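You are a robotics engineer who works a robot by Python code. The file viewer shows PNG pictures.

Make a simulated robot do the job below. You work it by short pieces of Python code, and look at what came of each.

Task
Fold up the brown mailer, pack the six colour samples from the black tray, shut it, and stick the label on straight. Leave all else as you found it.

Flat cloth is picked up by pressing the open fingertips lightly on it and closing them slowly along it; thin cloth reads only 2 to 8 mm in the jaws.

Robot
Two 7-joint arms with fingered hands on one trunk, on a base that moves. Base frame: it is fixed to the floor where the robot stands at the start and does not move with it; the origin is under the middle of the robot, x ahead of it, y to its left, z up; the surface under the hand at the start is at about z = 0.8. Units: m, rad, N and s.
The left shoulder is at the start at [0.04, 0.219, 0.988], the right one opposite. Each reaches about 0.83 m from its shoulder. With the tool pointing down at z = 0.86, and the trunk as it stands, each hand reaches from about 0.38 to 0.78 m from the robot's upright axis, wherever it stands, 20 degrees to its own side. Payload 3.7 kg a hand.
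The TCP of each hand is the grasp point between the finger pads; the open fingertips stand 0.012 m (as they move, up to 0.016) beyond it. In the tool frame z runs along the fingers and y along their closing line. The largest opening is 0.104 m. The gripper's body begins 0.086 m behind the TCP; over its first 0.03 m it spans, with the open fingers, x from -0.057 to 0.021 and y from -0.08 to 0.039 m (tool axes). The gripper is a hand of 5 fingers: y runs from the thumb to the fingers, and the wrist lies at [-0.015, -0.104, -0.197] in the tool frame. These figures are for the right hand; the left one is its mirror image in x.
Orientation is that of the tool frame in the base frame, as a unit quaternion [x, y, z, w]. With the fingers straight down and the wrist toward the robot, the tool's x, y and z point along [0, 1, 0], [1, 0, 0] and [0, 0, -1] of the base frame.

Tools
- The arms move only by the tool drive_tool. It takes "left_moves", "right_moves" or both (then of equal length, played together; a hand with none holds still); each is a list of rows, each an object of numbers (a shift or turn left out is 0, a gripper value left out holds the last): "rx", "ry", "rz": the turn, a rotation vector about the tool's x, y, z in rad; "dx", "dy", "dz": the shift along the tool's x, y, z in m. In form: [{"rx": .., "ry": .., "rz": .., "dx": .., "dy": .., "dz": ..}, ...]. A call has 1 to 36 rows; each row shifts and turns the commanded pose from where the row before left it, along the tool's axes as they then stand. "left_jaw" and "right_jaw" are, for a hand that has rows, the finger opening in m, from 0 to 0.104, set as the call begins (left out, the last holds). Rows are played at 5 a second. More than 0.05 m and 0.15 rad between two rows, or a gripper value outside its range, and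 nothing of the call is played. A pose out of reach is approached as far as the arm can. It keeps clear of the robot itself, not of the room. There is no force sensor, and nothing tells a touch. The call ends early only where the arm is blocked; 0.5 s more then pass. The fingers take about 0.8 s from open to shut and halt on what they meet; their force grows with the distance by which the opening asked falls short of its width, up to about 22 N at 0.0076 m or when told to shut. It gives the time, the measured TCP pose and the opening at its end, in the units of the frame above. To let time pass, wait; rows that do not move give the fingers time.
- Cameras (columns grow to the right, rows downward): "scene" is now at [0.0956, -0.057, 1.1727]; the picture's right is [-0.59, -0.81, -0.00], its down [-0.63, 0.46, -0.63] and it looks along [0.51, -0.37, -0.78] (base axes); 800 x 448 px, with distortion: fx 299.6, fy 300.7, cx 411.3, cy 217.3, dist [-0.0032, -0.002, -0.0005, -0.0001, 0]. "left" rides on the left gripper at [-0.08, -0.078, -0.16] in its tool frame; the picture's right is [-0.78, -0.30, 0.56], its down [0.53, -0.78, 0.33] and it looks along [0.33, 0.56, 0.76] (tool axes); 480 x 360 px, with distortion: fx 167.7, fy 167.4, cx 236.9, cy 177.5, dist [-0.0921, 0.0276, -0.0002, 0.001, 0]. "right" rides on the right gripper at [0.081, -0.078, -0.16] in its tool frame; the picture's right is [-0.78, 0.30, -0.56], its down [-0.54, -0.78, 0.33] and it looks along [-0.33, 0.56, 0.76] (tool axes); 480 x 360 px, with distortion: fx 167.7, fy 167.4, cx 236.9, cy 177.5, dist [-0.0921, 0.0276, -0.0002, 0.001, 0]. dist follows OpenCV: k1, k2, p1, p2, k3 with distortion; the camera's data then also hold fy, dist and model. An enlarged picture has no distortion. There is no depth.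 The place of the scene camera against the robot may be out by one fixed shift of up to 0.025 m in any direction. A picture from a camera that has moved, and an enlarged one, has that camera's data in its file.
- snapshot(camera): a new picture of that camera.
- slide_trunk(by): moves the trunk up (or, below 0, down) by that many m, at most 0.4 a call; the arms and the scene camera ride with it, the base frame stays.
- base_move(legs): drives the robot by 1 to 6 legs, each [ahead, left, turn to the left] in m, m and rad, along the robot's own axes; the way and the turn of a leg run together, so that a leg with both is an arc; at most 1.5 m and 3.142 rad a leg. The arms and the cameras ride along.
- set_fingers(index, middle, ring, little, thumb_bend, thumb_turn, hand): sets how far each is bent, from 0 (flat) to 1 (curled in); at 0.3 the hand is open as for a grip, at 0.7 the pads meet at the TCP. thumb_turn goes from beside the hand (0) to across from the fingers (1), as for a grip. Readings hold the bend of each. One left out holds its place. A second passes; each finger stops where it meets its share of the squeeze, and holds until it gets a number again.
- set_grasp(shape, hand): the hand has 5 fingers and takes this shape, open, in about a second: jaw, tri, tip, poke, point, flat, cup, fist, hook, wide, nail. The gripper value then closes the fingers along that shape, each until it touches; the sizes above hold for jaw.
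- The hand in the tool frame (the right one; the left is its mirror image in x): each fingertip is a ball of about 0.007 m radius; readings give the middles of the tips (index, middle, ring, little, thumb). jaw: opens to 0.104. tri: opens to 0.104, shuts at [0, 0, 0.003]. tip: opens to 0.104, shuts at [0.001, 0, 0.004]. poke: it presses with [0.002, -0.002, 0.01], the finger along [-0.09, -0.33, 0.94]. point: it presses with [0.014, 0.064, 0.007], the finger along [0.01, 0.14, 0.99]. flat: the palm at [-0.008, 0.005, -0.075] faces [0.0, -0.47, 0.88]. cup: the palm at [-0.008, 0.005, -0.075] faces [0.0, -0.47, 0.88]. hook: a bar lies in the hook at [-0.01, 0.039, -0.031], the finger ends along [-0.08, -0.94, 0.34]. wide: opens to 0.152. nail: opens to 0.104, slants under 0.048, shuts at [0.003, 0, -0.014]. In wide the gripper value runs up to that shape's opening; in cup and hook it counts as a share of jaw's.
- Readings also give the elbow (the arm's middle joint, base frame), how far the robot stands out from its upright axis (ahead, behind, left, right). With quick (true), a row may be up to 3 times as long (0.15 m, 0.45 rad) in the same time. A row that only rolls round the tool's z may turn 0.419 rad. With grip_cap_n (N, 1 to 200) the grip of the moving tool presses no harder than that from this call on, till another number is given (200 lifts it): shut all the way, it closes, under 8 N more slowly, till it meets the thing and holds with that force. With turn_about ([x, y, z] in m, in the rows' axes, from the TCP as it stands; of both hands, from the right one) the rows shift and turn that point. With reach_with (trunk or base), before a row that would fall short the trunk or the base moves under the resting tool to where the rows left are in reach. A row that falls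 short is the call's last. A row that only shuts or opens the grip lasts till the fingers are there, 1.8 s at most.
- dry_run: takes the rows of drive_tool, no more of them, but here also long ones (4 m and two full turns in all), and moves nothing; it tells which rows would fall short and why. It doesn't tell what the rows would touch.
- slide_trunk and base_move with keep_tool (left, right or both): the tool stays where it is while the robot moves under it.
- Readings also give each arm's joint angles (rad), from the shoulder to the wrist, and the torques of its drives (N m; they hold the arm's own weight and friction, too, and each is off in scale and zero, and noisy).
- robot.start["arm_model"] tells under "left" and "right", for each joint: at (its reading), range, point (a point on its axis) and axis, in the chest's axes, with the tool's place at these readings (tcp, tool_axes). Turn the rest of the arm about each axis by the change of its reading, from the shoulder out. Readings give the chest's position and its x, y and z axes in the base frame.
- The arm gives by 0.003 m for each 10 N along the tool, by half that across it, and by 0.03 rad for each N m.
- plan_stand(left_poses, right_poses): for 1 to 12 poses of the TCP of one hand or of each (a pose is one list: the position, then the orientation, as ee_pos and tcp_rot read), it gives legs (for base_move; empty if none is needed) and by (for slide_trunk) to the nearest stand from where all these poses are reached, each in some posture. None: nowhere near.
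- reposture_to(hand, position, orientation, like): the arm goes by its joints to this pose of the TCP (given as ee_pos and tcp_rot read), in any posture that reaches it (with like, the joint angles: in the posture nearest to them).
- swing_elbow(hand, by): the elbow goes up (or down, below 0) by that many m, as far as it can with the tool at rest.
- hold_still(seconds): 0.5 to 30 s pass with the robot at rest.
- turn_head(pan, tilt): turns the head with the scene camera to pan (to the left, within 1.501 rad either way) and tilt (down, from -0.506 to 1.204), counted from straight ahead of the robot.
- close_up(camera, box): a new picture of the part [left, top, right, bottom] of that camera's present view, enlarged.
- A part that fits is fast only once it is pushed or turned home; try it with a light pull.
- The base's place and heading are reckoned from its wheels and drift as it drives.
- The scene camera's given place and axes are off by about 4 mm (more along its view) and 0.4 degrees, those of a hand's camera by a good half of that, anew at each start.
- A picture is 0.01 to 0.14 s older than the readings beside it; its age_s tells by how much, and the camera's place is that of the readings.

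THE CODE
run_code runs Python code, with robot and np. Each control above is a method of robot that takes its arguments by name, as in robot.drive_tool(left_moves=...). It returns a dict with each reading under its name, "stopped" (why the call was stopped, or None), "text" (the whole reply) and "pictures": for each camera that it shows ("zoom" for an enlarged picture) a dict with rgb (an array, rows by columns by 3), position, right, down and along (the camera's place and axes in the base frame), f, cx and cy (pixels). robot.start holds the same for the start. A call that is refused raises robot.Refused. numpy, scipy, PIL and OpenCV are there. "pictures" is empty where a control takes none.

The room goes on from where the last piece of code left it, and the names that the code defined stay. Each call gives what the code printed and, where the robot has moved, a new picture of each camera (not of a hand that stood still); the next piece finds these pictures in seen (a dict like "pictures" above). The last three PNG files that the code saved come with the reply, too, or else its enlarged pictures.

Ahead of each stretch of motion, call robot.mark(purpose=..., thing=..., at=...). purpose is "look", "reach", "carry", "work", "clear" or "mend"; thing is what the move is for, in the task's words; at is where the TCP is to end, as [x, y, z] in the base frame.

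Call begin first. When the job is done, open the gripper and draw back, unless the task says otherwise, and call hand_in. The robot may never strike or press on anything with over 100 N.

Request:
begin()

```text
The code runs in /workdir/runs/start0.
clock: 0.0
left_ee_pos: [0.4916, -0.0855, 0.9436]
left_tcp_rot: [0.708, 0.707, 0.001, -0.001]
left_gripper_width: 0.1035
left_shape: jaw
left_bend: [0.3, 0.3, 0.3, 0.3, 0.3, 0.97]
left_fingertips: [[-0.006, 0.0581, 0.003], [0.0113, 0.0592, 0.0038], [0.0271, 0.0601, 0.0004], [0.0426, 0.0564, -0.0191], [0.0, -0.0585, 0.0013]]
left_joint angles: [2.004, 0.066, -1.588, 1.496, 1.36, -1.524, 1.436]
left_joint torques: [14.65, 3.79, 5.92, -1.7, -0.76, 0.11, 0.03]
left_elbow: [0.3294, 0.2179, 1.1207]
right_ee_pos: [0.3396, -0.3541, 0.948]
right_tcp_rot: [0.707, 0.707, 0.001, 0.0]
right_gripper_width: 0.1035
right_shape: jaw
right_bend: [0.3, 0.3, 0.3, 0.3, 0.3, 0.97]
right_fingertips: [[0.0061, 0.0576, 0.0032], [-0.0114, 0.0591, 0.0045], [-0.0276, 0.0587, -0.0002], [-0.0435, 0.0568, -0.0193], [-0.0004, -0.0592, 0.0018]]
right_joint angles: [0.604, 1.365, 0.195, 2.279, -1.632, 1.82, -2.466]
right_joint torques: [8.72, 8.67, 5.52, -1.03, -0.42, -0.48, 0.04]
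right_elbow: [0.0931, -0.5309, 0.9501]
trunk travel left (down, up): [-0.225, 0.246]
robot x, y, heading: [-0.0041, 0.0019, -0.003]
stands out: [0.568, 0.428, 0.279, 0.606]
chest position: [0.001, -0.002, 0.987]
chest axes: [[1.0, 0.0, -0.0008], [0.0, 1.0, 0.0022], [0.0008, -0.0022, 1.0]]
head pan, tilt: [-0.63, 0.892]
at 0 s; pictures: scene, right, left
```

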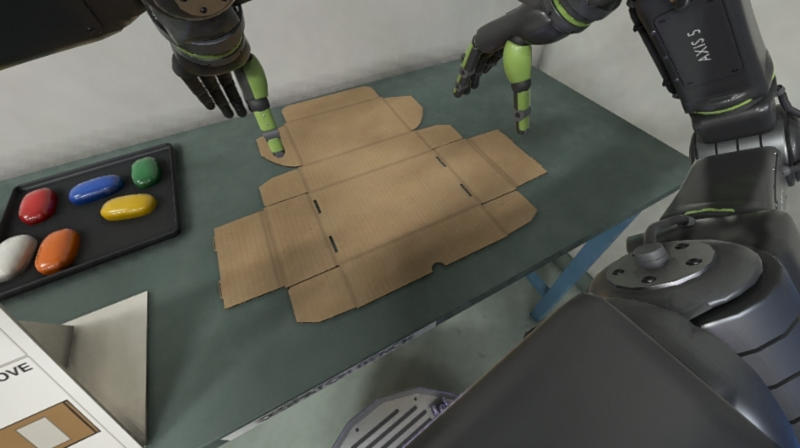

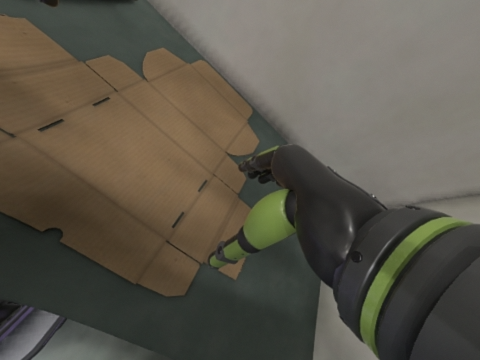

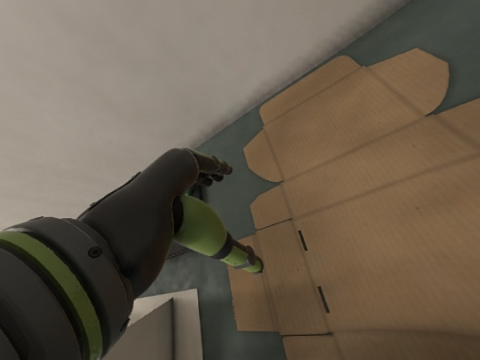

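```python
import numpy as np, cv2, json
from PIL import Image
s=robot.start
print(s.keys())
for k,v in s['pictures'].items():
    print(k,{a:(b if a!='rgb' else b.shape) for a,b in v.items()})
print(json.dumps(s['arm_model'],default=str)[:4000])
print([m for m in dir(robot) if not m.startswith('_')])
r=robot.close_up(camera='scene',box=[190,60,570,340])
print(r['text'])
print({a:(b if a!='rgb' else b.shape) for a,b in r['pictures']['zoom'].items()})
r=robot.close_up(camera='scene',box=[0,250,260,448])
r=robot.close_up(camera='scene',box=[0,120,260,320])
```

```text
dict_keys(['stopped', 'text', 'clock', 'left_ee_pos', 'left_tcp_rot', 'left_gripper_width', 'left_shape', 'left_bend', 'left_fingertips', 'left_joint angles', 'left_joint torques', 'left_elbow', 'right_ee_pos', 'right_tcp_rot', 'right_gripper_width', 'right_shape', 'right_bend', 'right_fingertips', 'right_joint angles', 'right_joint torques', 'right_elbow', 'trunk travel left (down, up)', 'robot x, y, heading', 'stands out', 'chest position', 'chest axes', 'head pan, tilt', 'pictures', 'arm_model'])
scene {'position': array([ 0.0956, -0.057 ,  1.1727]), 'right': array([-0.5893, -0.8079, -0.0013]), 'down': array([-0.6289,  0.4598, -0.627 ]), 'along': array([ 0.5071, -0.3687, -0.7791]), 'f': 299.6, 'cx': 411.3, 'cy': 217.3, 'fy': 300.7, 'dist': array([-0.0032, -0.002 , -0.0005, -0.0001,  0.    ]), 'model': 'radial', 'age_s': 0.04, 'rgb': (448, 800, 3)}
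right {'position': array([ 0.2634, -0.2746,  1.1074]), 'right': array([ 0.2964, -0.7762,  0.5565]), 'down': array([-0.7771, -0.5348, -0.3319]), 'along': array([ 0.5551, -0.3341, -0.7617]), 'f': 167.7, 'cx': 236.9, 'cy': 177.5, 'fy': 167.4, 'dist': array([-0.0921,  0.0276, -0.0002,  0.001 ,  0.    ]), 'model': 'radial', 'age_s': 0.04, 'rgb': (360, 480, 3)}
left {'position': array([ 0.4138, -0.1643,  1.1036]), 'right': array([-0.2967, -0.7756, -0.5571]), 'down': array([-0.7768,  0.5354, -0.3315]), 'along': array([ 0.5555,  0.3345, -0.7614]), 'f': 167.7, 'cx': 236.9, 'cy': 177.5, 'fy': 167.4, 'dist': array([-0.0921,  0.0276, -0.0002,  0.001 ,  0.    ]), 'model': 'radial', 'age_s': 0.03, 'rgb': (360, 480, 3)}
{"left": {"at": [2.00294, 0.0658, -1.58808, 1.49522, 1.36031, -1.5235, 1.43693], "range": [[-1.15192, 2.96706], [-0.40143, 2.56563], [-2.56563, 2.56563], [0.03491, 2.51327], [-2.86234, 2.86234], [-2.00713, 2.00713], [-3.00197, 3.00197]], "point": [[0.0392, 0.1528, 0.0003], [0.0392, 0.2213, 0.0001], [0.1254, 0.2276, 0.04], [0.3279, 0.2225, 0.1332], [0.3585, 0.1326, 0.1458], [0.3854, -0.0645, 0.1549], [0.4185, -0.0646, 0.111]], "axis": [[0.0, -1.0, 0.0022], [-0.4196, 0.002, 0.9077], [-0.9058, -0.0667, -0.4185], [0.4185, 0.0152, -0.9081], [-0.1351, 0.9898, -0.0457], [-0.7909, -0.1355, -0.5968], [-0.6026, 0.0024, 0.7981]], "slides": [false, false, false, false, false, false, false], "tcp": [0.49, -0.0801, -0.0422], "tool_axes": [[-0.0001, 1.0, -0.0031], [1.0, 0.0001, 0.0009], [0.0009, -0.0031, -1.0]]}, "right": {"at": [0.60406, 1.36502, 0.19618, 2.27905, -1.63101, 1.82003, -2.46615], "range": [[-1.15192, 2.96706], [-0.40143, 2.56563], [-2.56563, 2.56563], [0.03491, 2.51327], [-2.86234, 2.86234], [-2.00713, 2.00713], [-3.00197, 3.00197]], "point": [[0.0392, -0.1485, 0.0009],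 [0.0392, -0.217, 0.0011], [0.0503, -0.3102, -0.0147], [0.09, -0.5284, -0.0372], [0.1435, -0.4868, 0.0305], [0.2341, -0.3658, 0.1601], [0.2672, -0.3659, 0.1162]], "axis": [[0.0, -1.0, 0.0022], [-0.8226, -0.0012, -0.5686], [0.1161, -0.9793, -0.1659], [-0.7063, -0.1989, 0.6794], [0.4548, 0.6079, 0.6508], [-0.4989, 0.7792, -0.3792], [0.6027, -0.0025, -0.798]], "slides": [false, false, false, false, false, false, false], "tcp": [0.3387, -0.3514, -0.0371], "tool_axes": [[0.0, 1.0, -0.0031], [1.0, 0.0, 0.0011], [0.0011, -0.0031, -1.0]]}}
['Refused', 'start']
1.60 times; it has an f, cx and cy of its own
{'position': array([ 0.0956, -0.057 ,  1.1727]), 'right': array([-0.5893, -0.8079, -0.0013]), 'down': array([-0.6289,  0.4598, -0.627 ]), 'along': array([ 0.5071, -0.3687, -0.7791]), 'f': 479.4, 'cx': 450.3, 'cy': 251.3, 'age_s': 0.04, 'rgb': (448, 800, 3)}
at 0 s; pictures: 002_zoom.png, 003_zoom.png, 004_zoom.png
```

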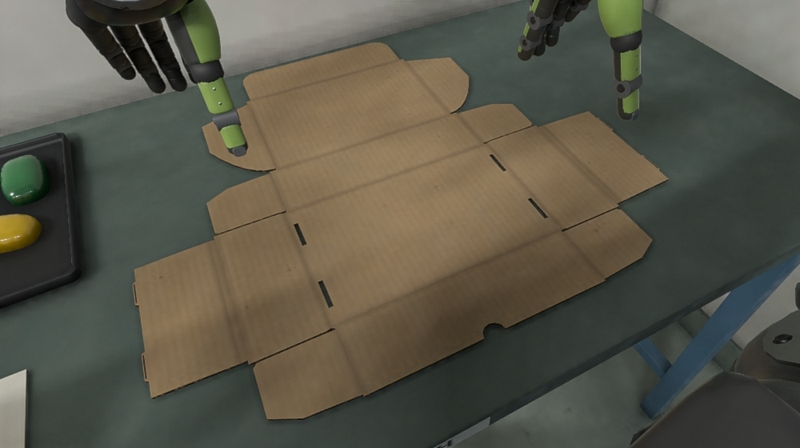

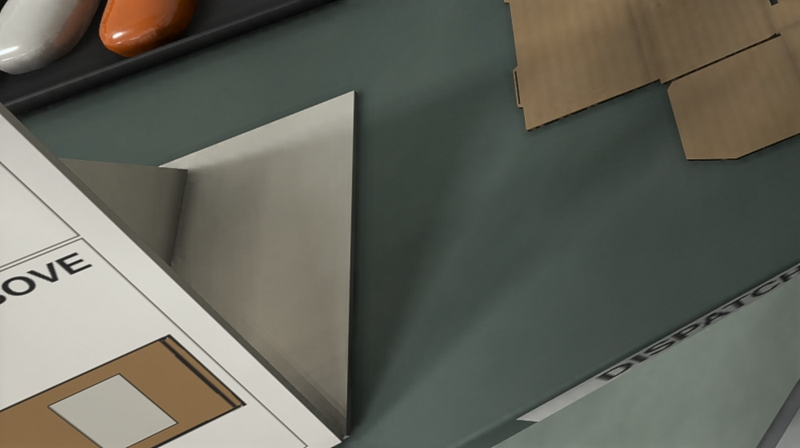

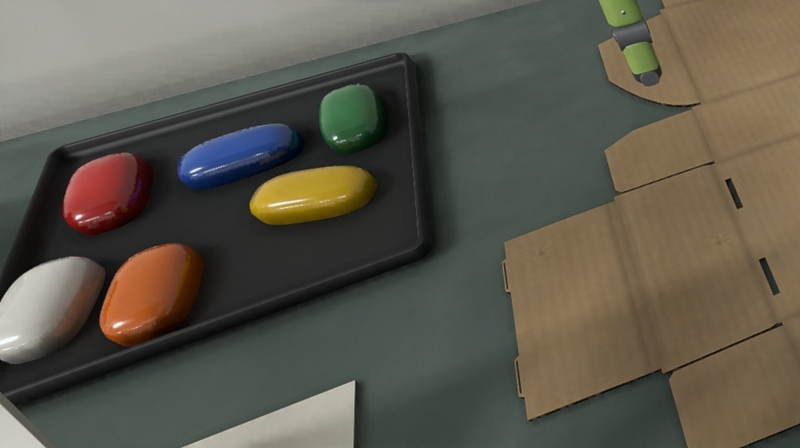

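```python
robot.mark(purpose='look',thing='instruction card and label',at=[0.4916,-0.0855,0.9436])
r=robot.turn_head(pan=0.55,tilt=0.75)
print(r['text'])
```

```text
clock: 1.8
left_ee_pos: [0.4915, -0.0859, 0.9436]
left_tcp_rot: [0.708, 0.707, 0.0, -0.001]
left_gripper_width: 0.1035
left_shape: jaw
left_bend: [0.3, 0.3, 0.3, 0.3, 0.3, 0.97]
left_fingertips: [[-0.006, 0.0581, 0.003], [0.0113, 0.0592, 0.0038], [0.0271, 0.0601, 0.0004], [0.0426, 0.0564, -0.0191], [0.0, -0.0585, 0.0013]]
left_joint angles: [2.004, 0.063, -1.588, 1.492, 1.361, -1.524, 1.436]
left_joint torques: [14.52, 3.4, 5.7, -1.51, -0.77, 0.13, -0.01]
left_elbow: [0.331, 0.2197, 1.1193]
right_ee_pos: [0.3399, -0.3539, 0.948]
right_tcp_rot: [0.707, 0.707, 0.0, -0.001]
right_gripper_width: 0.1035
right_shape: jaw
right_bend: [0.3, 0.3, 0.3, 0.3, 0.3, 0.97]
right_fingertips: [[0.0061, 0.0576, 0.0032], [-0.0114, 0.0591, 0.0045], [-0.0276, 0.0587, -0.0002], [-0.0435, 0.0568, -0.0193], [-0.0004, -0.0592, 0.0018]]
right_joint angles: [0.606, 1.367, 0.192, 2.278, -1.63, 1.819, -2.466]
right_joint torques: [8.88, 8.32, 5.45, -1.0, -0.42, -0.49, 0.04]
right_elbow: [0.0925, -0.5308, 0.9494]
trunk travel left (down, up): [-0.225, 0.246]
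robot x, y, heading: [-0.0041, 0.0019, -0.003]
stands out: [0.568, 0.428, 0.279, 0.606]
chest position: [0.001, -0.002, 0.987]
chest axes: [[1.0, 0.0, -0.0008], [0.0, 1.0, 0.0021], [0.0008, -0.0021, 1.0]]
head pan, tilt: [0.552, 0.752]
at 2 s; pictures: scene
```

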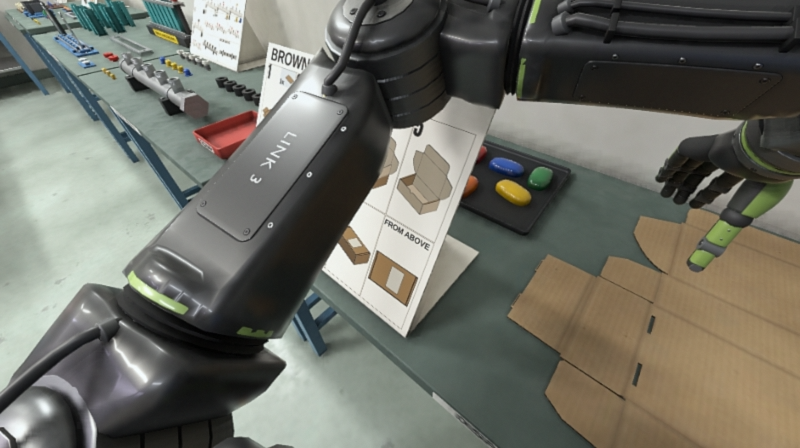

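```python
from scipy.spatial.transform import Rotation as Rot
def ray(p,u,v):
    f=p['f']; fy=p.get('fy',f)
    x=(u-p['cx'])/f; y=(v-p['cy'])/fy
    if 'dist' in p and p['dist'] is not None:
        K=np.array([[f,0,p['cx']],[0,fy,p['cy']],[0,0,1]])
        xy=cv2.undistortPointsIter(np.array([[[u,v]]],float),K,np.array(p['dist'],float),None,None,(cv2.TERM_CRITERIA_COUNT|cv2.TERM_CRITERIA_EPS,60,1e-9))[0,0]
        x,y=xy
    d=x*np.array(p['right'])+y*np.array(p['down'])+np.array(p['along'])
    return np.array(p['position']),d/np.linalg.norm(d)
def onz(p,u,v,z=0.8):
    o,d=ray(p,u,v); return o+d*(z-o[2])/d[2]
def proj(p,X):
    X=np.atleast_2d(np.array(X,float))-np.array(p['position'])
    c=np.stack([X@np.array(p['right']),X@np.array(p['down']),X@np.array(p['along'])],1)
    x=c[:,0]/c[:,2]; y=c[:,1]/c[:,2]
    if 'dist' in p and p['dist'] is not None:
        k1,k2,p1,p2,k3=p['dist']; r2=x*x+y*y
        k=1+k1*r2+k2*r2**2+k3*r2**3
        x,y=x*k+2*p1*x*y+p2*(r2+2*x*x), y*k+p1*(r2+2*y*y)+2*p2*x*y
    return np.stack([x*p['f']+p['cx'],y*p.get('fy',p['f'])+p['cy']],1)
def tri(obs):
    A=np.zeros((3,3));b=np.zeros(3);R=[]
    for p,u,v in obs:
        o,d=ray(p,u,v);M=np.eye(3)-np.outer(d,d);A+=M;b+=M@o;R.append((o,M))
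    X=np.linalg.solve(A,b)
    return X,[round(float(np.linalg.norm(M@(X-o))),4) for o,M in R]
np.set_printoptions(precision=4,suppress=True,linewidth=160)
P0=robot.start['pictures']; P1=seen['scene']
print('card base',onz(P1,406,337),onz(P1,478,250),onz(P1,322,270))
print('sheet',onz(P0['scene'],148,291),onz(P0['scene'],146,445))
for nm,uv in dict(edge1=(225,440),edge2=(691,165),corner=(535,65),back=(100,150)).items(): print(nm,onz(P0['scene'],*uv))
print(P1['position'])
# slots by triangulation
print(tri([(P0['scene'],317.5,206),(P0['left'],302.5,240),(P0['right'],101,101),(P1,651,324)]))
print(tri([(P0['scene'],333.5,243.5),(P0['left'],323.5,299),(P0['right'],51,124),(P1,637.5,374)]))
print(tri([(P0['left'],302.5,240),(P0['right'],101,101)]))
print(tri([(P0['left'],323.5,299),(P0['right'],51,124)]))
r=robot.close_up(camera='scene',box=[300,100,520,340])
r=robot.close_up(camera='scene',box=[170,0,400,180])
```

```text
card base [0.2587 0.153  0.8   ] [0.4499 0.1298 0.8   ] [0.2811 0.3255 0.8   ]
sheet [0.4441 0.1259 0.8   ] [0.2594 0.1518 0.8   ]
edge1 [0.2174 0.0863 0.8   ]
edge2 [ 0.1311 -0.7271  0.8   ]
corner [ 0.5655 -0.8123  0.8   ]
back [0.8353 0.1609 0.8   ]
[0.1078 0.0509 1.1865]
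(array([ 0.4433, -0.1143,  0.8136]), [0.0085, 0.0115, 0.0038, 0.0064])
(array([ 0.3631, -0.1024,  0.8132]), [0.0081, 0.0103, 0.0049, 0.0065])
(array([ 0.4524, -0.1043,  0.8039]), [0.0019, 0.0019])
(array([ 0.3687, -0.0939,  0.8079]), [0.002, 0.002])
at 2 s; pictures: 007_zoom.png, 008_zoom.png
```

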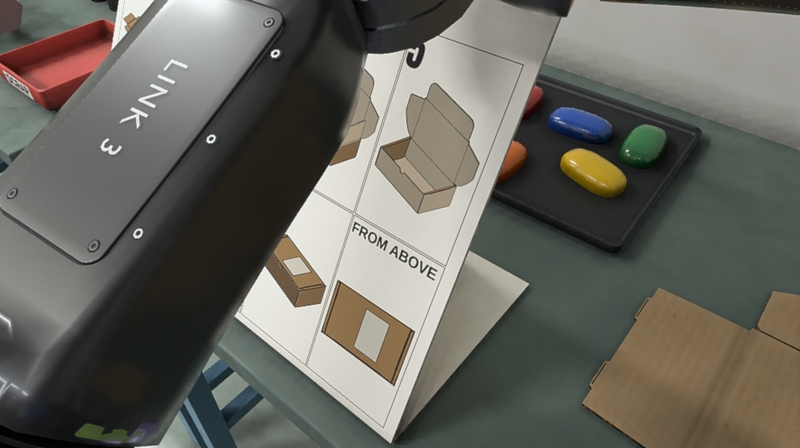

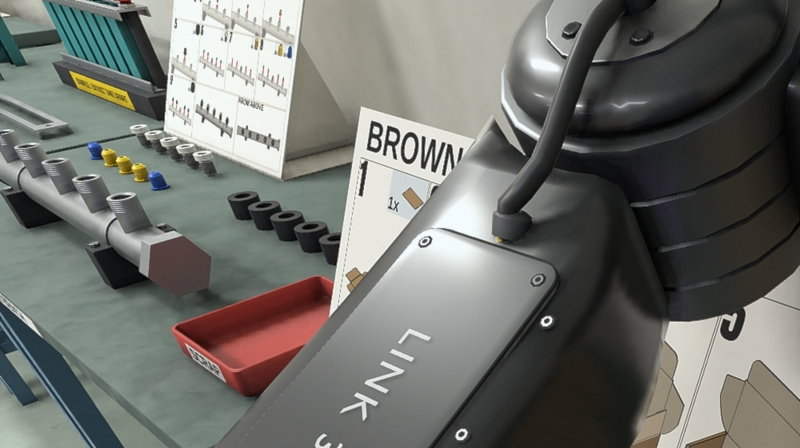

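```python
B=onz(P1,406,337); e=np.array([0.11,0.994,0]); n=np.array([0.994,-0.11,0])
o,d=ray(P1,497,105); t=((B-o)@e)/(d@e); X=o+t*d; print('right edge pt',X, np.degrees(np.arctan2((X-B)@n,X[2]-B[2])))
up=(X-B)/np.linalg.norm(X-B); nn=np.cross(e,up)
o,d=ray(P1,269,43); t=((B-o)@nn)/(d@nn); print('top left',o+t*d)
r=robot.close_up(camera='right',box=[0,0,280,300]); ZR=r['pictures']['zoom']
r=robot.close_up(camera='left',box=[220,30,480,360]); ZL=r['pictures']['zoom']
r=robot.close_up(camera='left',box=[60,170,260,360])
```

```text
right edge pt [0.4147 0.1357 1.0592] 31.183574138971338
top left [0.4597 0.5444 1.0589]
at 2 s; pictures: 009_zoom.png, 010_zoom.png, 011_zoom.png
```

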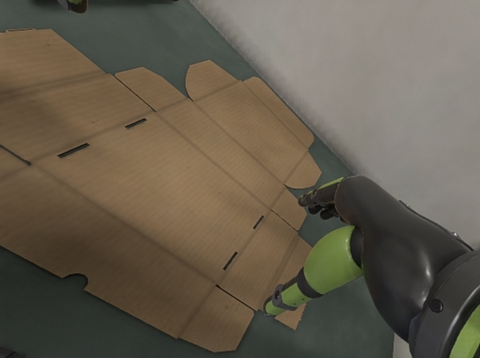

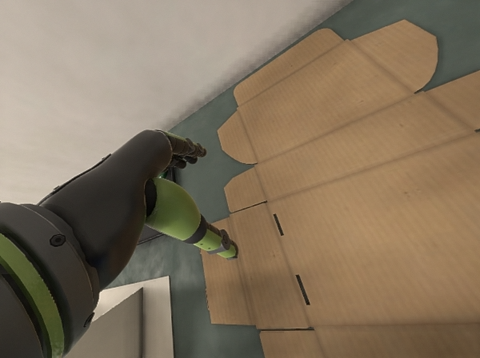

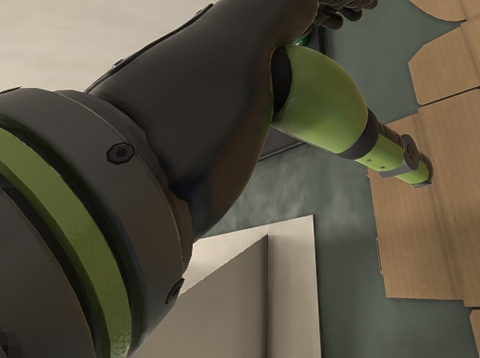

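```python
def topview(p,x0,x1,y0,y1,z=0.803,res=0.001,shift=(0,0,0),grid=0.05,T=None):
    # rows: x decreasing (ahead up), cols: y decreasing (left at left)
    xs=np.arange(x1,x0,-res); ys=np.arange(y1,y0,-res)
    XX,YY=np.meshgrid(xs,ys,indexing='ij')
    Pts=np.stack([XX.ravel(),YY.ravel(),np.full(XX.size,z)],1)
    if T is not None: Pts=T(Pts)
    Pts=Pts-np.array(shift)
    uv=proj(p,Pts); dep=(Pts-p['position'])@p['along']
    rr=np.linalg.norm(Pts-p['position'],axis=1)
    uv[dep/rr<0.35]=-10
    im=cv2.remap(np.ascontiguousarray(p['rgb']),uv[:,0].reshape(XX.shape).astype(np.float32),uv[:,1].reshape(XX.shape).astype(np.float32),cv2.INTER_CUBIC)
    if grid:
        ov=im.copy()
        for x in np.arange(np.ceil(x0/grid)*grid,x1,grid):
            r_=int(round((x1-x)/res)); cv2.line(ov,(0,r_),(im.shape[1],r_),(0,255,255),1); cv2.putText(im,'%.2f'%x,(2,r_-2),0,0.4,(255,255,0),1); cv2.putText(ov,'%.2f'%x,(2,r_-2),0,0.4,(255,255,0),1)
        for y in np.arange(np.ceil(y0/grid)*grid,y1,grid):
            c_=int(round((y1-y)/res)); cv2.line(ov,(c_,0),(c_,im.shape[0]),(0,255,255),1); cv2.putText(im,'%.2f'%y,(c_+2,12),0,0.4,(255,255,0),1); cv2.putText(ov,'%.2f'%y,(c_+2,12),0,0.4,(255,255,0),1)
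        im=cv2.addWeighted(im,0.75,ov,0.25,0)
    return im
def save(im,name): Image.fromarray(np.ascontiguousarray(im)).save(name)
save(topview(P0['scene'],0.15,0.85,-0.6,0.2,res=0.0008),'a.png')
save(topview(P0['left'],0.15,0.85,-0.6,0.2,res=0.0008),'b.png')
save(topview(P0['right'],0.15,0.85,-0.6,0.2,res=0.0008),'c.png')
```

```text
at 2 s; pictures: a.png, b.png, c.png
```

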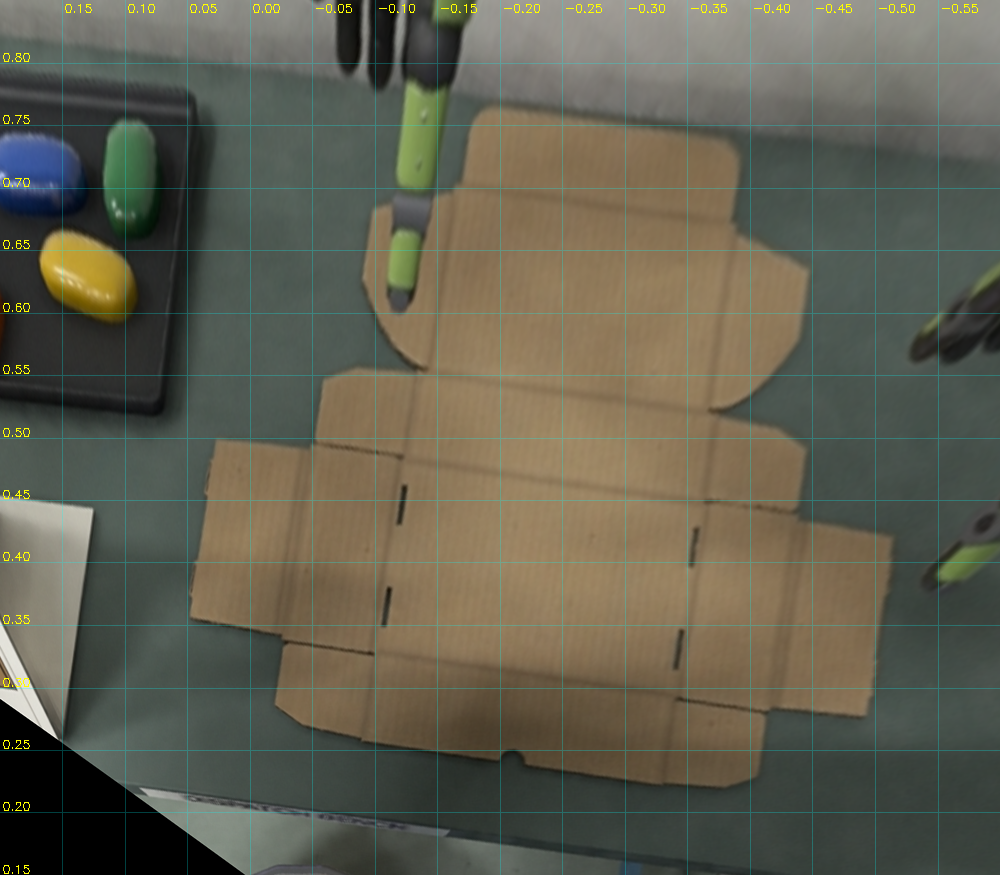

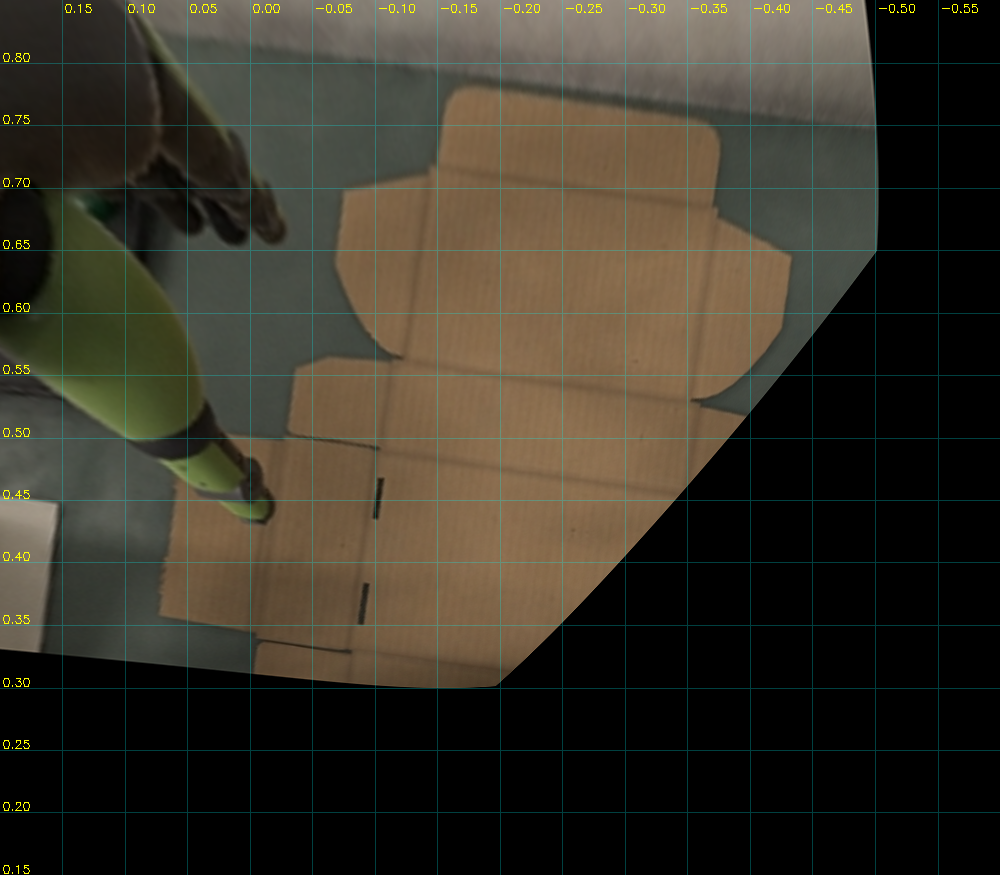

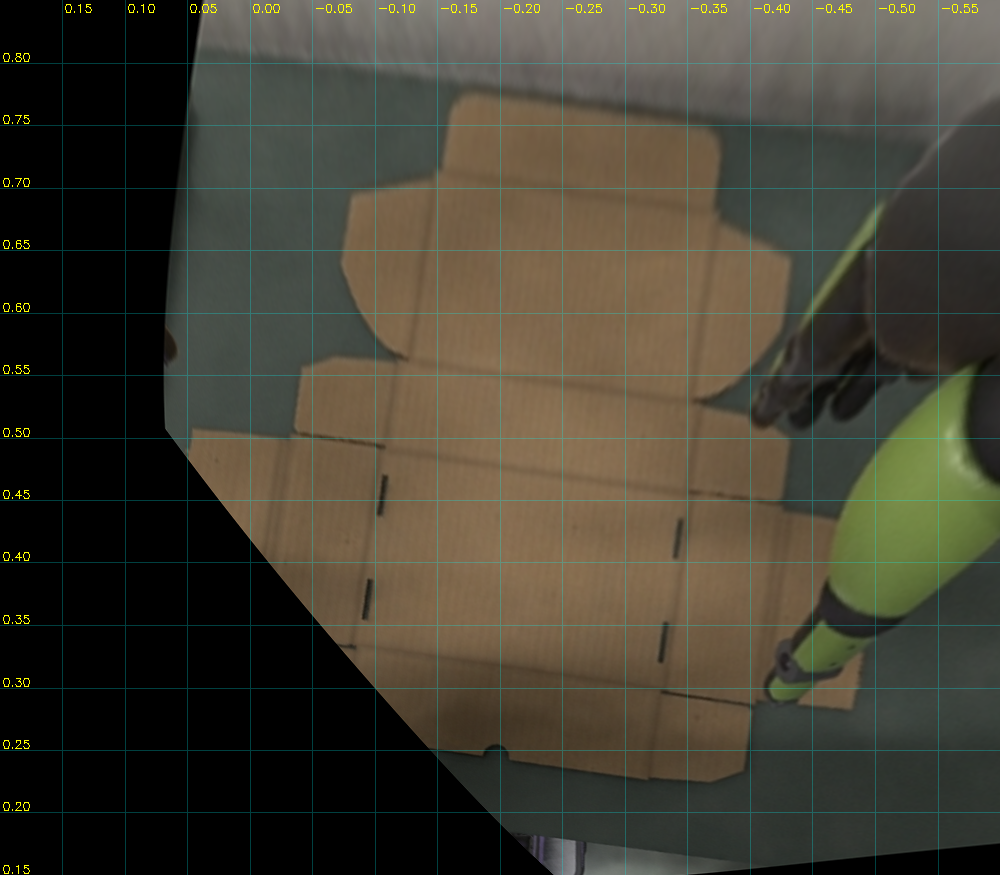

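```python
r=robot.close_up(camera='scene',box=[640,110,800,290])
r=robot.close_up(camera='right',box=[195,130,305,280])
r=robot.close_up(camera='left',box=[170,135,280,285])
AM=robot.start['arm_model']
def fk(side,q,full=False):
    m=AM[side]; R=np.eye(3); t=np.zeros(3); pts=[];axs=[]
    for i in range(7):
        p=np.array(m['point'][i]); a=np.array(m['axis'][i]); a=a/np.linalg.norm(a)
        pts.append(R@p+t); axs.append(R@a)
        Ri=Rot.from_rotvec(a*(q[i]-m['at'][i])).as_matrix()
        t=t+R@(p-Ri@p); R=R@Ri
    P=R@np.array(m['tcp'])+t; RR=R@np.array(m['tool_axes']).T
    return (P,RR,np.array(pts),np.array(axs)) if full else (P,RR)
for sd in ('left','right'):
    P,RR,pts,axs=fk(sd,np.zeros(7),True); print(sd,P);print(RR);print(pts);print(axs)
```

```text
left [ 0.0046  0.2044 -0.8303]
[[ 0.      0.7991 -0.6012]
 [ 1.     -0.0013 -0.0017]
 [-0.0022 -0.6012 -0.7991]]
[[ 0.0392  0.1528  0.0003]
 [ 0.0392  0.2213  0.0002]
 [ 0.0393  0.221  -0.095 ]
 [ 0.0594  0.2205 -0.3171]
 [ 0.0395  0.2203 -0.4108]
 [ 0.0397  0.2199 -0.6099]
 [ 0.0397  0.2198 -0.6649]]
[[ 0.     -1.      0.0022]
 [ 1.      0.      0.0009]
 [-0.0008  0.0022  1.    ]
 [ 0.     -1.      0.0021]
 [-0.0008  0.0021  1.    ]
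 [ 0.0001 -1.      0.0021]
 [-0.0009  0.0022  1.    ]]
right [ 0.0046 -0.2038 -0.8293]
[[-0.      0.7991 -0.6011]
 [ 1.     -0.0013 -0.0017]
 [-0.0022 -0.6011 -0.7991]]
[[ 0.0392 -0.1485  0.0009]
 [ 0.0392 -0.217   0.0011]
 [ 0.0393 -0.2172 -0.0941]
 [ 0.0595 -0.2177 -0.3161]
 [ 0.0396 -0.2179 -0.4098]
 [ 0.0397 -0.2183 -0.6089]
 [ 0.0398 -0.2184 -0.6639]]
[[ 0.     -1.      0.0022]
 [-1.      0.     -0.0008]
 [ 0.0008 -0.0023 -1.    ]
 [-0.0001 -1.      0.0022]
 [ 0.0007 -0.0022 -1.    ]
 [ 0.     -1.      0.0022]
 [ 0.0008 -0.0022 -1.    ]]
at 2 s; pictures: 012_zoom.png, 013_zoom.png, 014_zoom.png
```

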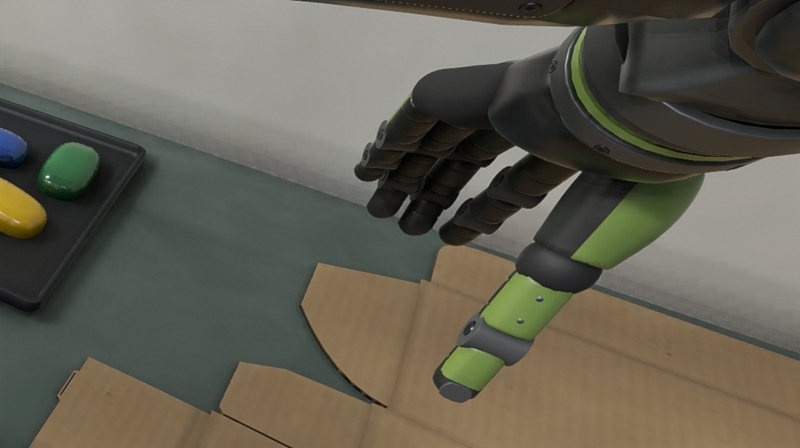

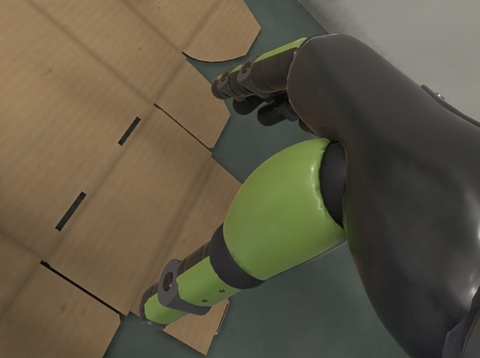

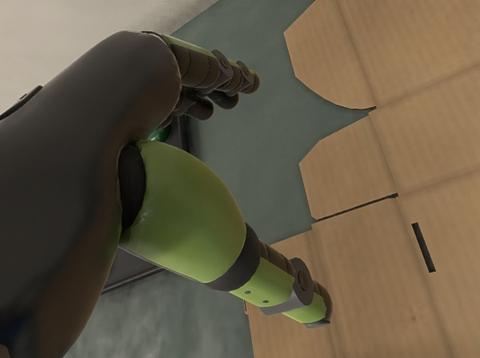

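```python
from scipy.optimize import least_squares
RD=np.array([[0,1,0],[1,0,0],[0,0,-1]],float).T
def Rz(a): return Rot.from_euler('z',a,degrees=True).as_matrix()
def Ry(a): return Rot.from_euler('y',a,degrees=True).as_matrix()
def Rx(a): return Rot.from_euler('x',a,degrees=True).as_matrix()
def ori(yaw=0,pitch=0,roll=0):
    # yaw about up; pitch>0: fingers swing forward (tool +y), wrist lower; roll about the hand's forward axis (>0: tips swing to the left)
    return Rz(yaw)@Rx(roll)@Ry(-pitch)@RD
def ik(side,P,R,q0,w=0.0,iters=60):
    rg=np.array(AM[side]['range']); q=np.array(q0,float)
    for it in range(iters):
        p,RR,pts,axs=fk(side,q,True)
        e=np.r_[P-p,0.2*Rot.from_matrix(R@RR.T).as_rotvec()]
        if np.linalg.norm(e)<2e-4: break
        J=np.vstack([np.cross(axs,p-pts).T,0.2*axs.T])
        dq=J.T@np.linalg.solve(J@J.T+1e-4*np.eye(6),e)
        m=np.abs(dq).max()
        if m>0.3: dq*=0.3/m
        q=np.clip(q+dq,rg[:,0],rg[:,1])
    return q,np.linalg.norm(e),np.minimum(q-rg[:,0],rg[:,1]-q).min(),pts
rng=np.random.default_rng(0)
def sols(side,P,R,n=14):
    rg=np.array(AM[side]['range']); out=[]
    base=np.array([0.6,1.0,0.2,1.9,-1.6,1.5,-2.0])
    for k in range(n):
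        q0=rng.uniform(rg[:,0],rg[:,1])*0.7+0.3*rg.mean(1)
        q,e,m,pts=ik(side,P,R,q0)
        if e<1e-3: out.append((m,q,pts))
    return sorted(out,key=lambda a:-a[0])
tests={'front45':((-0.11,-0.03,0.045),ori(0,45)),'hold':((0,0,0.012),ori(30,0)),'side45':((0,-0.24,0.045),ori(90,45)),'sidepinch':((0,-0.12,0.03),ori(90,0)),
 'backear':((0.2,-0.15,0.045),ori(90,45)),'back':((0.16,-0.05,0.02),ori(0,0)),'lidtop':((0.1,0,0.3),ori(20,40))}
for D in (0.5,0.56):
  for zc in (0.987,1.15):
    print('D',D,'zc',zc)
    for nm,(p,R) in tests.items():
        P=np.array([p[0]+D,p[1],p[2]+0.8-zc]); S=sols('right',P,R,10)
        print('  ',nm,len(S),*( (round(S[0][0],2),S[0][1].round(2),S[0][2][3].round(2)) if S else ()))
```

```text
D 0.5 zc 0.987
   front45 5 0.02 [ 0.48  0.2  -1.15  2.49 -0.79 -1.77  0.79] [ 0.19 -0.26 -0.27]
   hold 4 0.7 [ 1.56  0.48 -1.49  1.81 -2.05  1.21 -2.26] [ 0.33 -0.34 -0.  ]
   side45 3 0.12 [ 0.8   0.5   0.06  1.13 -1.26  1.88  1.97] [ 0.25 -0.37 -0.18]
   sidepinch 4 0.0 [ 2.23  0.45 -2.57  1.48 -0.09  0.87  1.67] [ 0.28 -0.35  0.17]
   backear 0
   back 5 0.64 [ 1.7   0.24 -1.71  1.11  1.21 -1.13  0.99] [ 0.35 -0.27  0.04]
   lidtop 6 0.85 [ 1.98  0.48 -1.48  1.67  0.85 -1.01  1.12] [ 0.3  -0.35  0.12]
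D 0.5 zc 1.15
   front45 5 0.36 [-0.14  0.23 -0.91  2.15 -1.17 -1.03  1.11] [ 0.01 -0.27 -0.31]
   hold 8 0.65 [ 0.66  0.24 -0.83  1.71  0.43 -1.36  0.38] [ 0.24 -0.28 -0.24]
   side45 5 0.47 [ 1.09  0.77 -1.53  0.74 -0.15  1.54  1.11] [ 0.25 -0.42 -0.11]
   sidepinch 5 0.94 [ 1.28  0.68 -1.51  1.4   1.92 -1.02 -1.04] [ 0.29 -0.4  -0.07]
   backear 0
   back 5 0.6 [ 1.31  0.2  -1.56  1.    0.83 -1.    1.02] [ 0.34 -0.26 -0.08]
   lidtop 6 0.65 [ 1.21  0.43 -1.01  1.87  0.3  -1.15  0.92] [ 0.32 -0.33 -0.09]
D 0.56 zc 0.987
   front45 4 0.16 [ 0.77  0.33 -1.2   2.35 -0.51 -1.76  1.06] [ 0.26 -0.3  -0.21]
   hold 4 0.79 [ 1.76  0.39 -1.76  1.55  1.31 -0.95  0.77] [ 0.34 -0.32  0.05]
   side45 4 0.35 [ 1.29  0.7  -1.16  0.65 -0.45  1.65  1.53] [ 0.29 -0.41 -0.06]
   sidepinch 5 0.65 [ 1.67  0.55 -1.63  1.13  2.21 -1.27 -1.08] [ 0.32 -0.37  0.03]
   backear 0
   back 5 0.4 [ 1.53  0.   -1.25  0.57  0.93 -1.16  0.59] [ 0.36 -0.2  -0.  ]
   lidtop 5 0.75 [ 1.74  0.35 -1.17  1.4   0.76 -1.02  0.8 ] [ 0.34 -0.31  0.06]
D 0.56 zc 1.15
   front45 5 0.48 [ 0.59  0.45 -1.47  2.03  2.35  1.51 -1.64] [ 0.21 -0.34 -0.24]
   hold 6 0.77 [ 1.31  0.37 -1.65  1.44  0.9  -0.86  0.79] [ 0.33 -0.31 -0.08]
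   side45 0
   sidepinch 5 0.54 [ 0.99  0.37 -0.76  1.04  1.42 -1.46 -1.18] [ 0.3  -0.32 -0.15]
   backear 0
   back 9 0.19 [ 1.38 -0.15 -1.9   0.22  1.49 -0.73  0.55] [ 0.34 -0.15 -0.06]
   lidtop 6 0.86 [ 1.53  0.46 -1.41  1.61  0.4  -0.87  1.17] [ 0.33 -0.34 -0.01]
at 2 s; pictures: none, as the robot has not moved
```

```python
def leg_to(cur,tgt):
    th=tgt[2]-cur[2]; d=Rz(-np.degrees(cur[2]))[:2,:2]@(np.array(tgt[:2])-np.array(cur[:2]))
    if abs(th)>1e-6:
        M=np.array([[np.sin(th),-(1-np.cos(th))],[1-np.cos(th),np.sin(th)]])/th
        d=np.linalg.solve(M,d)
    return [float(d[0]),float(d[1]),float(th)]
lg=leg_to([-0.0041,0.0019,-0.003],[-0.091,-0.151,np.radians(-7.3)]); print(lg)
robot.mark(purpose='reach',thing='brown mailer',at=[0.4916,-0.0855,0.9436])
r=robot.base_move(legs=[lg],keep_tool='both'); print(r['stopped'])
if not r['stopped']:
    r=robot.slide_trunk(by=0.14,keep_tool='both'); print(r['stopped'])
robot.mark(purpose='look',thing='instruction card and label',at=[0.4916,-0.0855,0.9436])
r=robot.turn_head(pan=0.8,tilt=0.65)
print(r['text']); ST=r
```

```text
[-0.07680214467420858, -0.158339429788988, -0.12440903539558607]
None
None
clock: 9.9
left_ee_pos: [0.4897, -0.0825, 0.9434]
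left_tcp_rot: [0.705, 0.709, -0.002, 0.001]
left_gripper_width: 0.1035
left_shape: jaw
left_bend: [0.3, 0.3, 0.3, 0.3, 0.3, 0.97]
left_fingertips: [[-0.006, 0.0581, 0.003], [0.0113, 0.0592, 0.0038], [0.0271, 0.0601, 0.0004], [0.0426, 0.0564, -0.0191], [0.0, -0.0585, 0.0013]]
left_joint angles: [1.74, 0.639, -1.744, 1.742, 1.063, -1.278, 1.339]
left_joint torques: [15.14, 0.98, 6.89, 0.05, -0.74, 0.21, 0.02]
left_elbow: [0.2579, 0.198, 1.1662]
right_ee_pos: [0.3408, -0.3541, 0.9486]
right_tcp_rot: [0.705, 0.709, 0.002, -0.001]
right_gripper_width: 0.1035
right_shape: jaw
right_bend: [0.3, 0.3, 0.3, 0.3, 0.3, 0.97]
right_fingertips: [[0.0061, 0.0576, 0.0032], [-0.0114, 0.0591, 0.0045], [-0.0276, 0.0587, -0.0002], [-0.0435, 0.0568, -0.0193], [-0.0004, -0.0592, 0.0018]]
right_joint angles: [1.04, 0.742, -0.867, 2.22, -2.307, 1.735, -2.157]
right_joint torques: [17.65, 1.88, 6.87, 0.87, -0.53, -0.33, 0.04]
right_elbow: [0.1158, -0.6057, 1.015]
trunk travel left (down, up): [-0.366, 0.106]
robot x, y, heading: [-0.0886, -0.1537, -0.123]
stands out: [0.64, 0.366, 0.461, 0.498]
chest position: [-0.0857, -0.1551, 1.1262]
chest axes: [[0.9927, -0.1209, -0.0023], [0.1209, 0.9927, 0.0001], [0.0022, -0.0004, 1.0]]
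head pan, tilt: [0.799, 0.649]
at 10 s; pictures: scene
```

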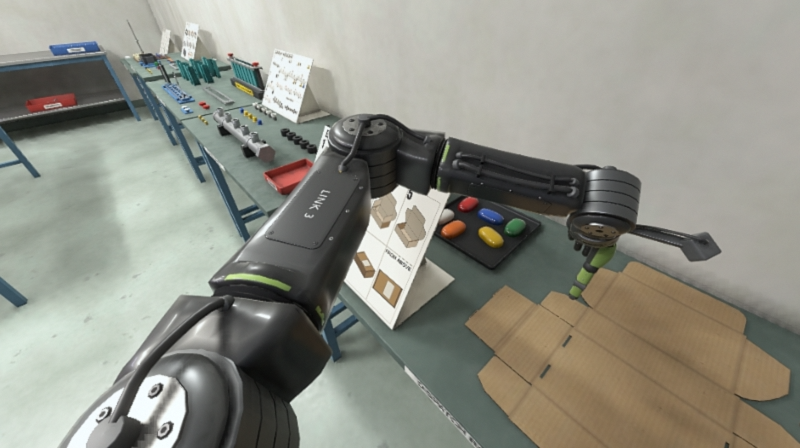

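```python
robot.mark(purpose='look',thing='instruction card',at=[0.4897,-0.0825,0.9434])
r=robot.swing_elbow(hand='left',by=-0.19); ST=r
print(r['stopped'],r['left_elbow'],r['left_joint angles'])
z=robot.close_up(camera='scene',box=[290,110,480,340])
```

```text
None [0.2495, 0.1379, 0.9834] [1.002, 0.403, -0.714, 1.74, 0.487, -1.791, 0.827]
at 12 s; pictures: scene, 020_zoom.png
```

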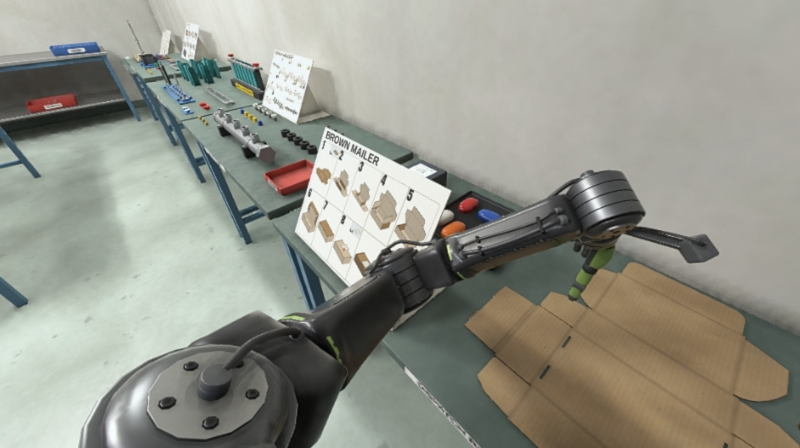

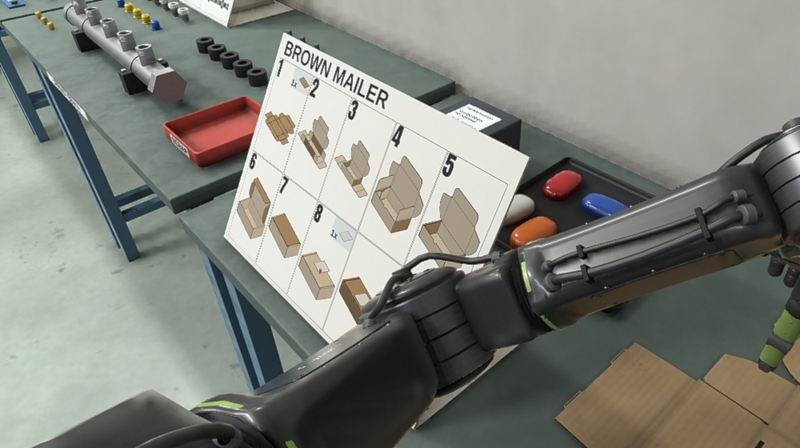

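```python
P2=seen['scene']
za=robot.close_up(camera='scene',box=[295,130,405,205])['pictures']['zoom']
zb=robot.close_up(camera='scene',box=[295,195,405,270])['pictures']['zoom']
zc=robot.close_up(camera='scene',box=[355,170,465,250])['pictures']['zoom']
zd=robot.close_up(camera='scene',box=[380,145,500,215])['pictures']['zoom']
B=onz(P1,406,337)+np.array([0.005,0.016,0]); up=np.array([np.sin(np.radians(31))*0.992,-np.sin(np.radians(31))*0.125,np.cos(np.radians(31))]); e=np.array([0.125,0.992,0])
def cardview(z):
    a=np.arange(0.46,-0.03,-0.00035); b=np.arange(0.32,-0.01,-0.00035)
    BB,AA=np.meshgrid(b,a,indexing='ij'); Pts=B+AA.reshape(-1,1)*e+BB.reshape(-1,1)*up-np.array([0.005,0.016,0])
    uv=proj(z,Pts); im=cv2.remap(np.ascontiguousarray(z['rgb']),uv[:,0].reshape(AA.shape).astype(np.float32),uv[:,1].reshape(AA.shape).astype(np.float32),cv2.INTER_CUBIC)
    ok=((uv[:,0]>2)&(uv[:,0]<797)&(uv[:,1]>2)&(uv[:,1]<445)).reshape(AA.shape)
    return im,ok
acc=None
for z in (za,zb,zc):
    im,ok=cardview(z)
    if acc is None: acc=im
    else: acc[ok]=im[ok]
save(acc,'card.png'); save(zd['rgb'],'lab.png')
```

```text
at 12 s; pictures: card.png, lab.png
```

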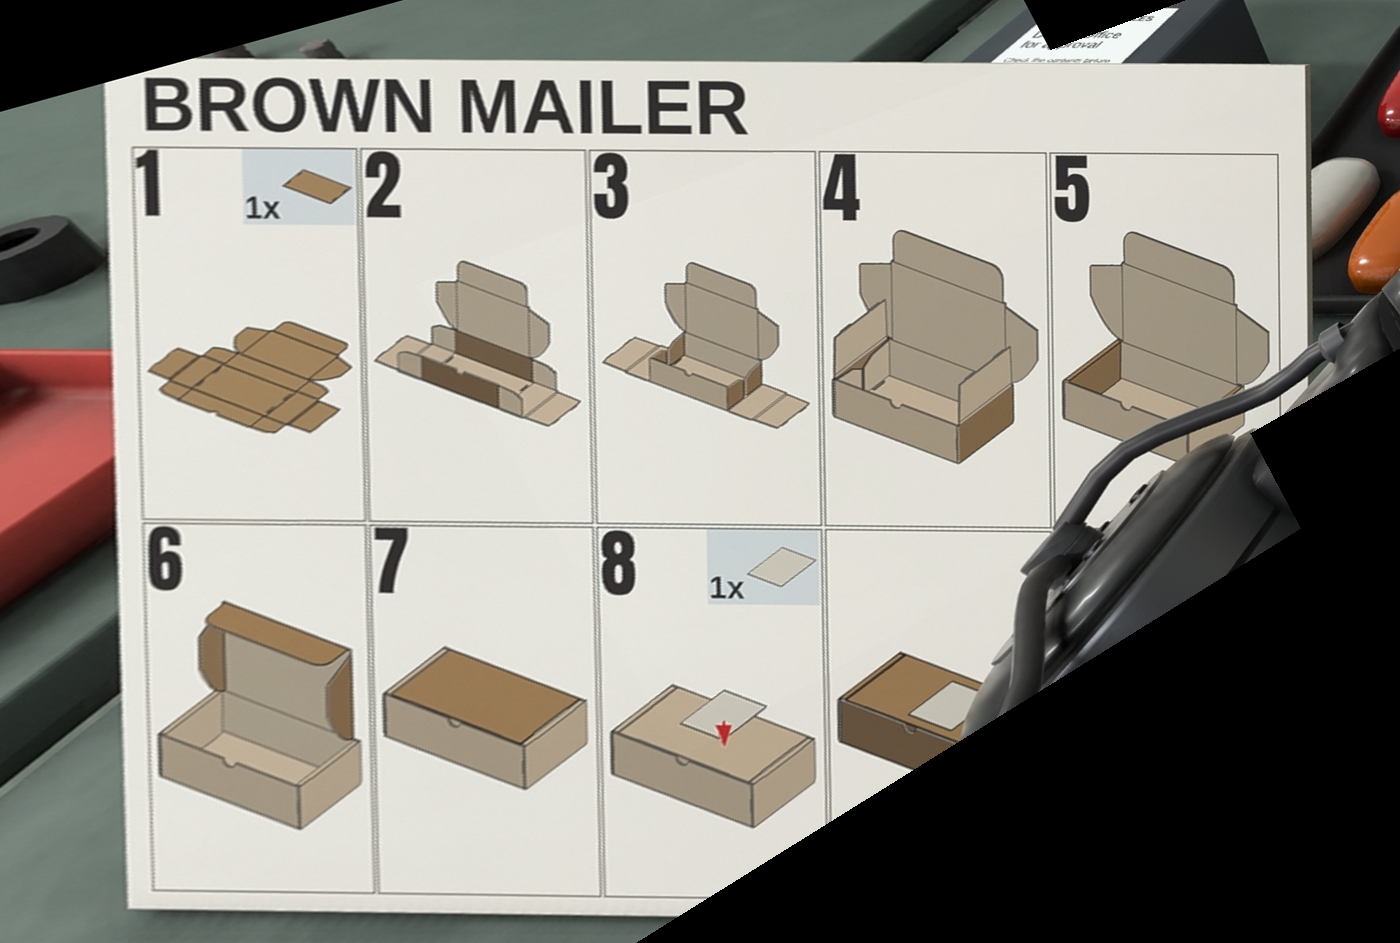

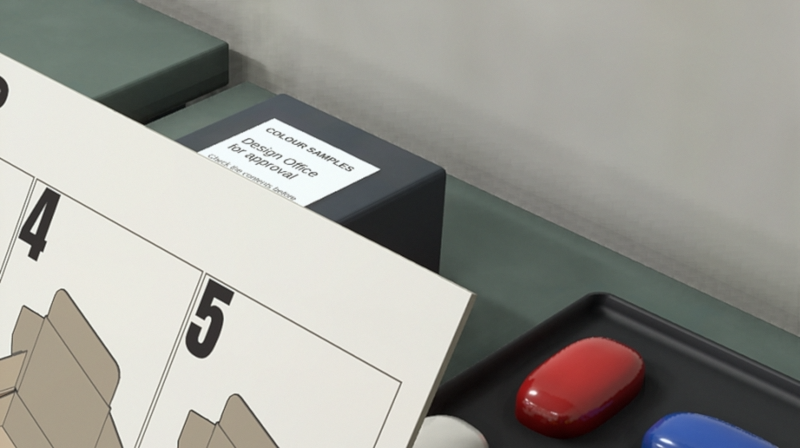

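```python
robot.mark(purpose='look',thing='brown mailer',at=[0.4897,-0.0825,0.9434])
r=robot.turn_head(pan=0.0,tilt=0.9); ST=r
print(r['text'])
S1=robot.snapshot(camera='scene')['pictures']['scene']; L1=robot.snapshot(camera='left')['pictures']['left']; R1=robot.snapshot(camera='right')['pictures']['right']
ZS=robot.close_up(camera='scene',box=[230,90,590,340])['pictures']['zoom']
print(S1['position'])
```

```text
clock: 13.4
left_ee_pos: [0.49, -0.0825, 0.9434]
left_tcp_rot: [0.705, 0.709, -0.002, 0.001]
left_gripper_width: 0.1035
left_shape: jaw
left_bend: [0.3, 0.3, 0.3, 0.3, 0.3, 0.97]
left_fingertips: [[-0.006, 0.0581, 0.003], [0.0113, 0.0592, 0.0038], [0.0271, 0.0601, 0.0004], [0.0426, 0.0564, -0.0191], [0.0, -0.0585, 0.0013]]
left_joint angles: [1.004, 0.405, -0.716, 1.74, 0.489, -1.789, 0.827]
left_joint torques: [15.1, 2.07, 4.84, 3.63, -0.56, 0.58, 0.02]
left_elbow: [0.2495, 0.1379, 0.9834]
right_ee_pos: [0.3407, -0.3544, 0.9486]
right_tcp_rot: [0.705, 0.709, 0.002, -0.001]
right_gripper_width: 0.1035
right_shape: jaw
right_bend: [0.3, 0.3, 0.3, 0.3, 0.3, 0.97]
right_fingertips: [[0.0061, 0.0576, 0.0032], [-0.0114, 0.0591, 0.0045], [-0.0276, 0.0587, -0.0002], [-0.0435, 0.0568, -0.0193], [-0.0004, -0.0592, 0.0018]]
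right_joint angles: [1.035, 0.744, -0.871, 2.22, -2.313, 1.728, -2.157]
right_joint torques: [17.55, 1.79, 6.74, 0.92, -0.55, -0.32, 0.02]
right_elbow: [0.1151, -0.6069, 1.0145]
trunk travel left (down, up): [-0.366, 0.106]
robot x, y, heading: [-0.0886, -0.1537, -0.123]
stands out: [0.64, 0.365, 0.407, 0.499]
chest position: [-0.0852, -0.1557, 1.1274]
chest axes: [[0.9927, -0.1209, -0.0023], [0.1209, 0.9927, 0.0003], [0.0022, -0.0006, 1.0]]
head pan, tilt: [-0.002, 0.899]
[ 0.0258 -0.1686  1.3124]
at 13 s; pictures: scene, 030_zoom.png
```

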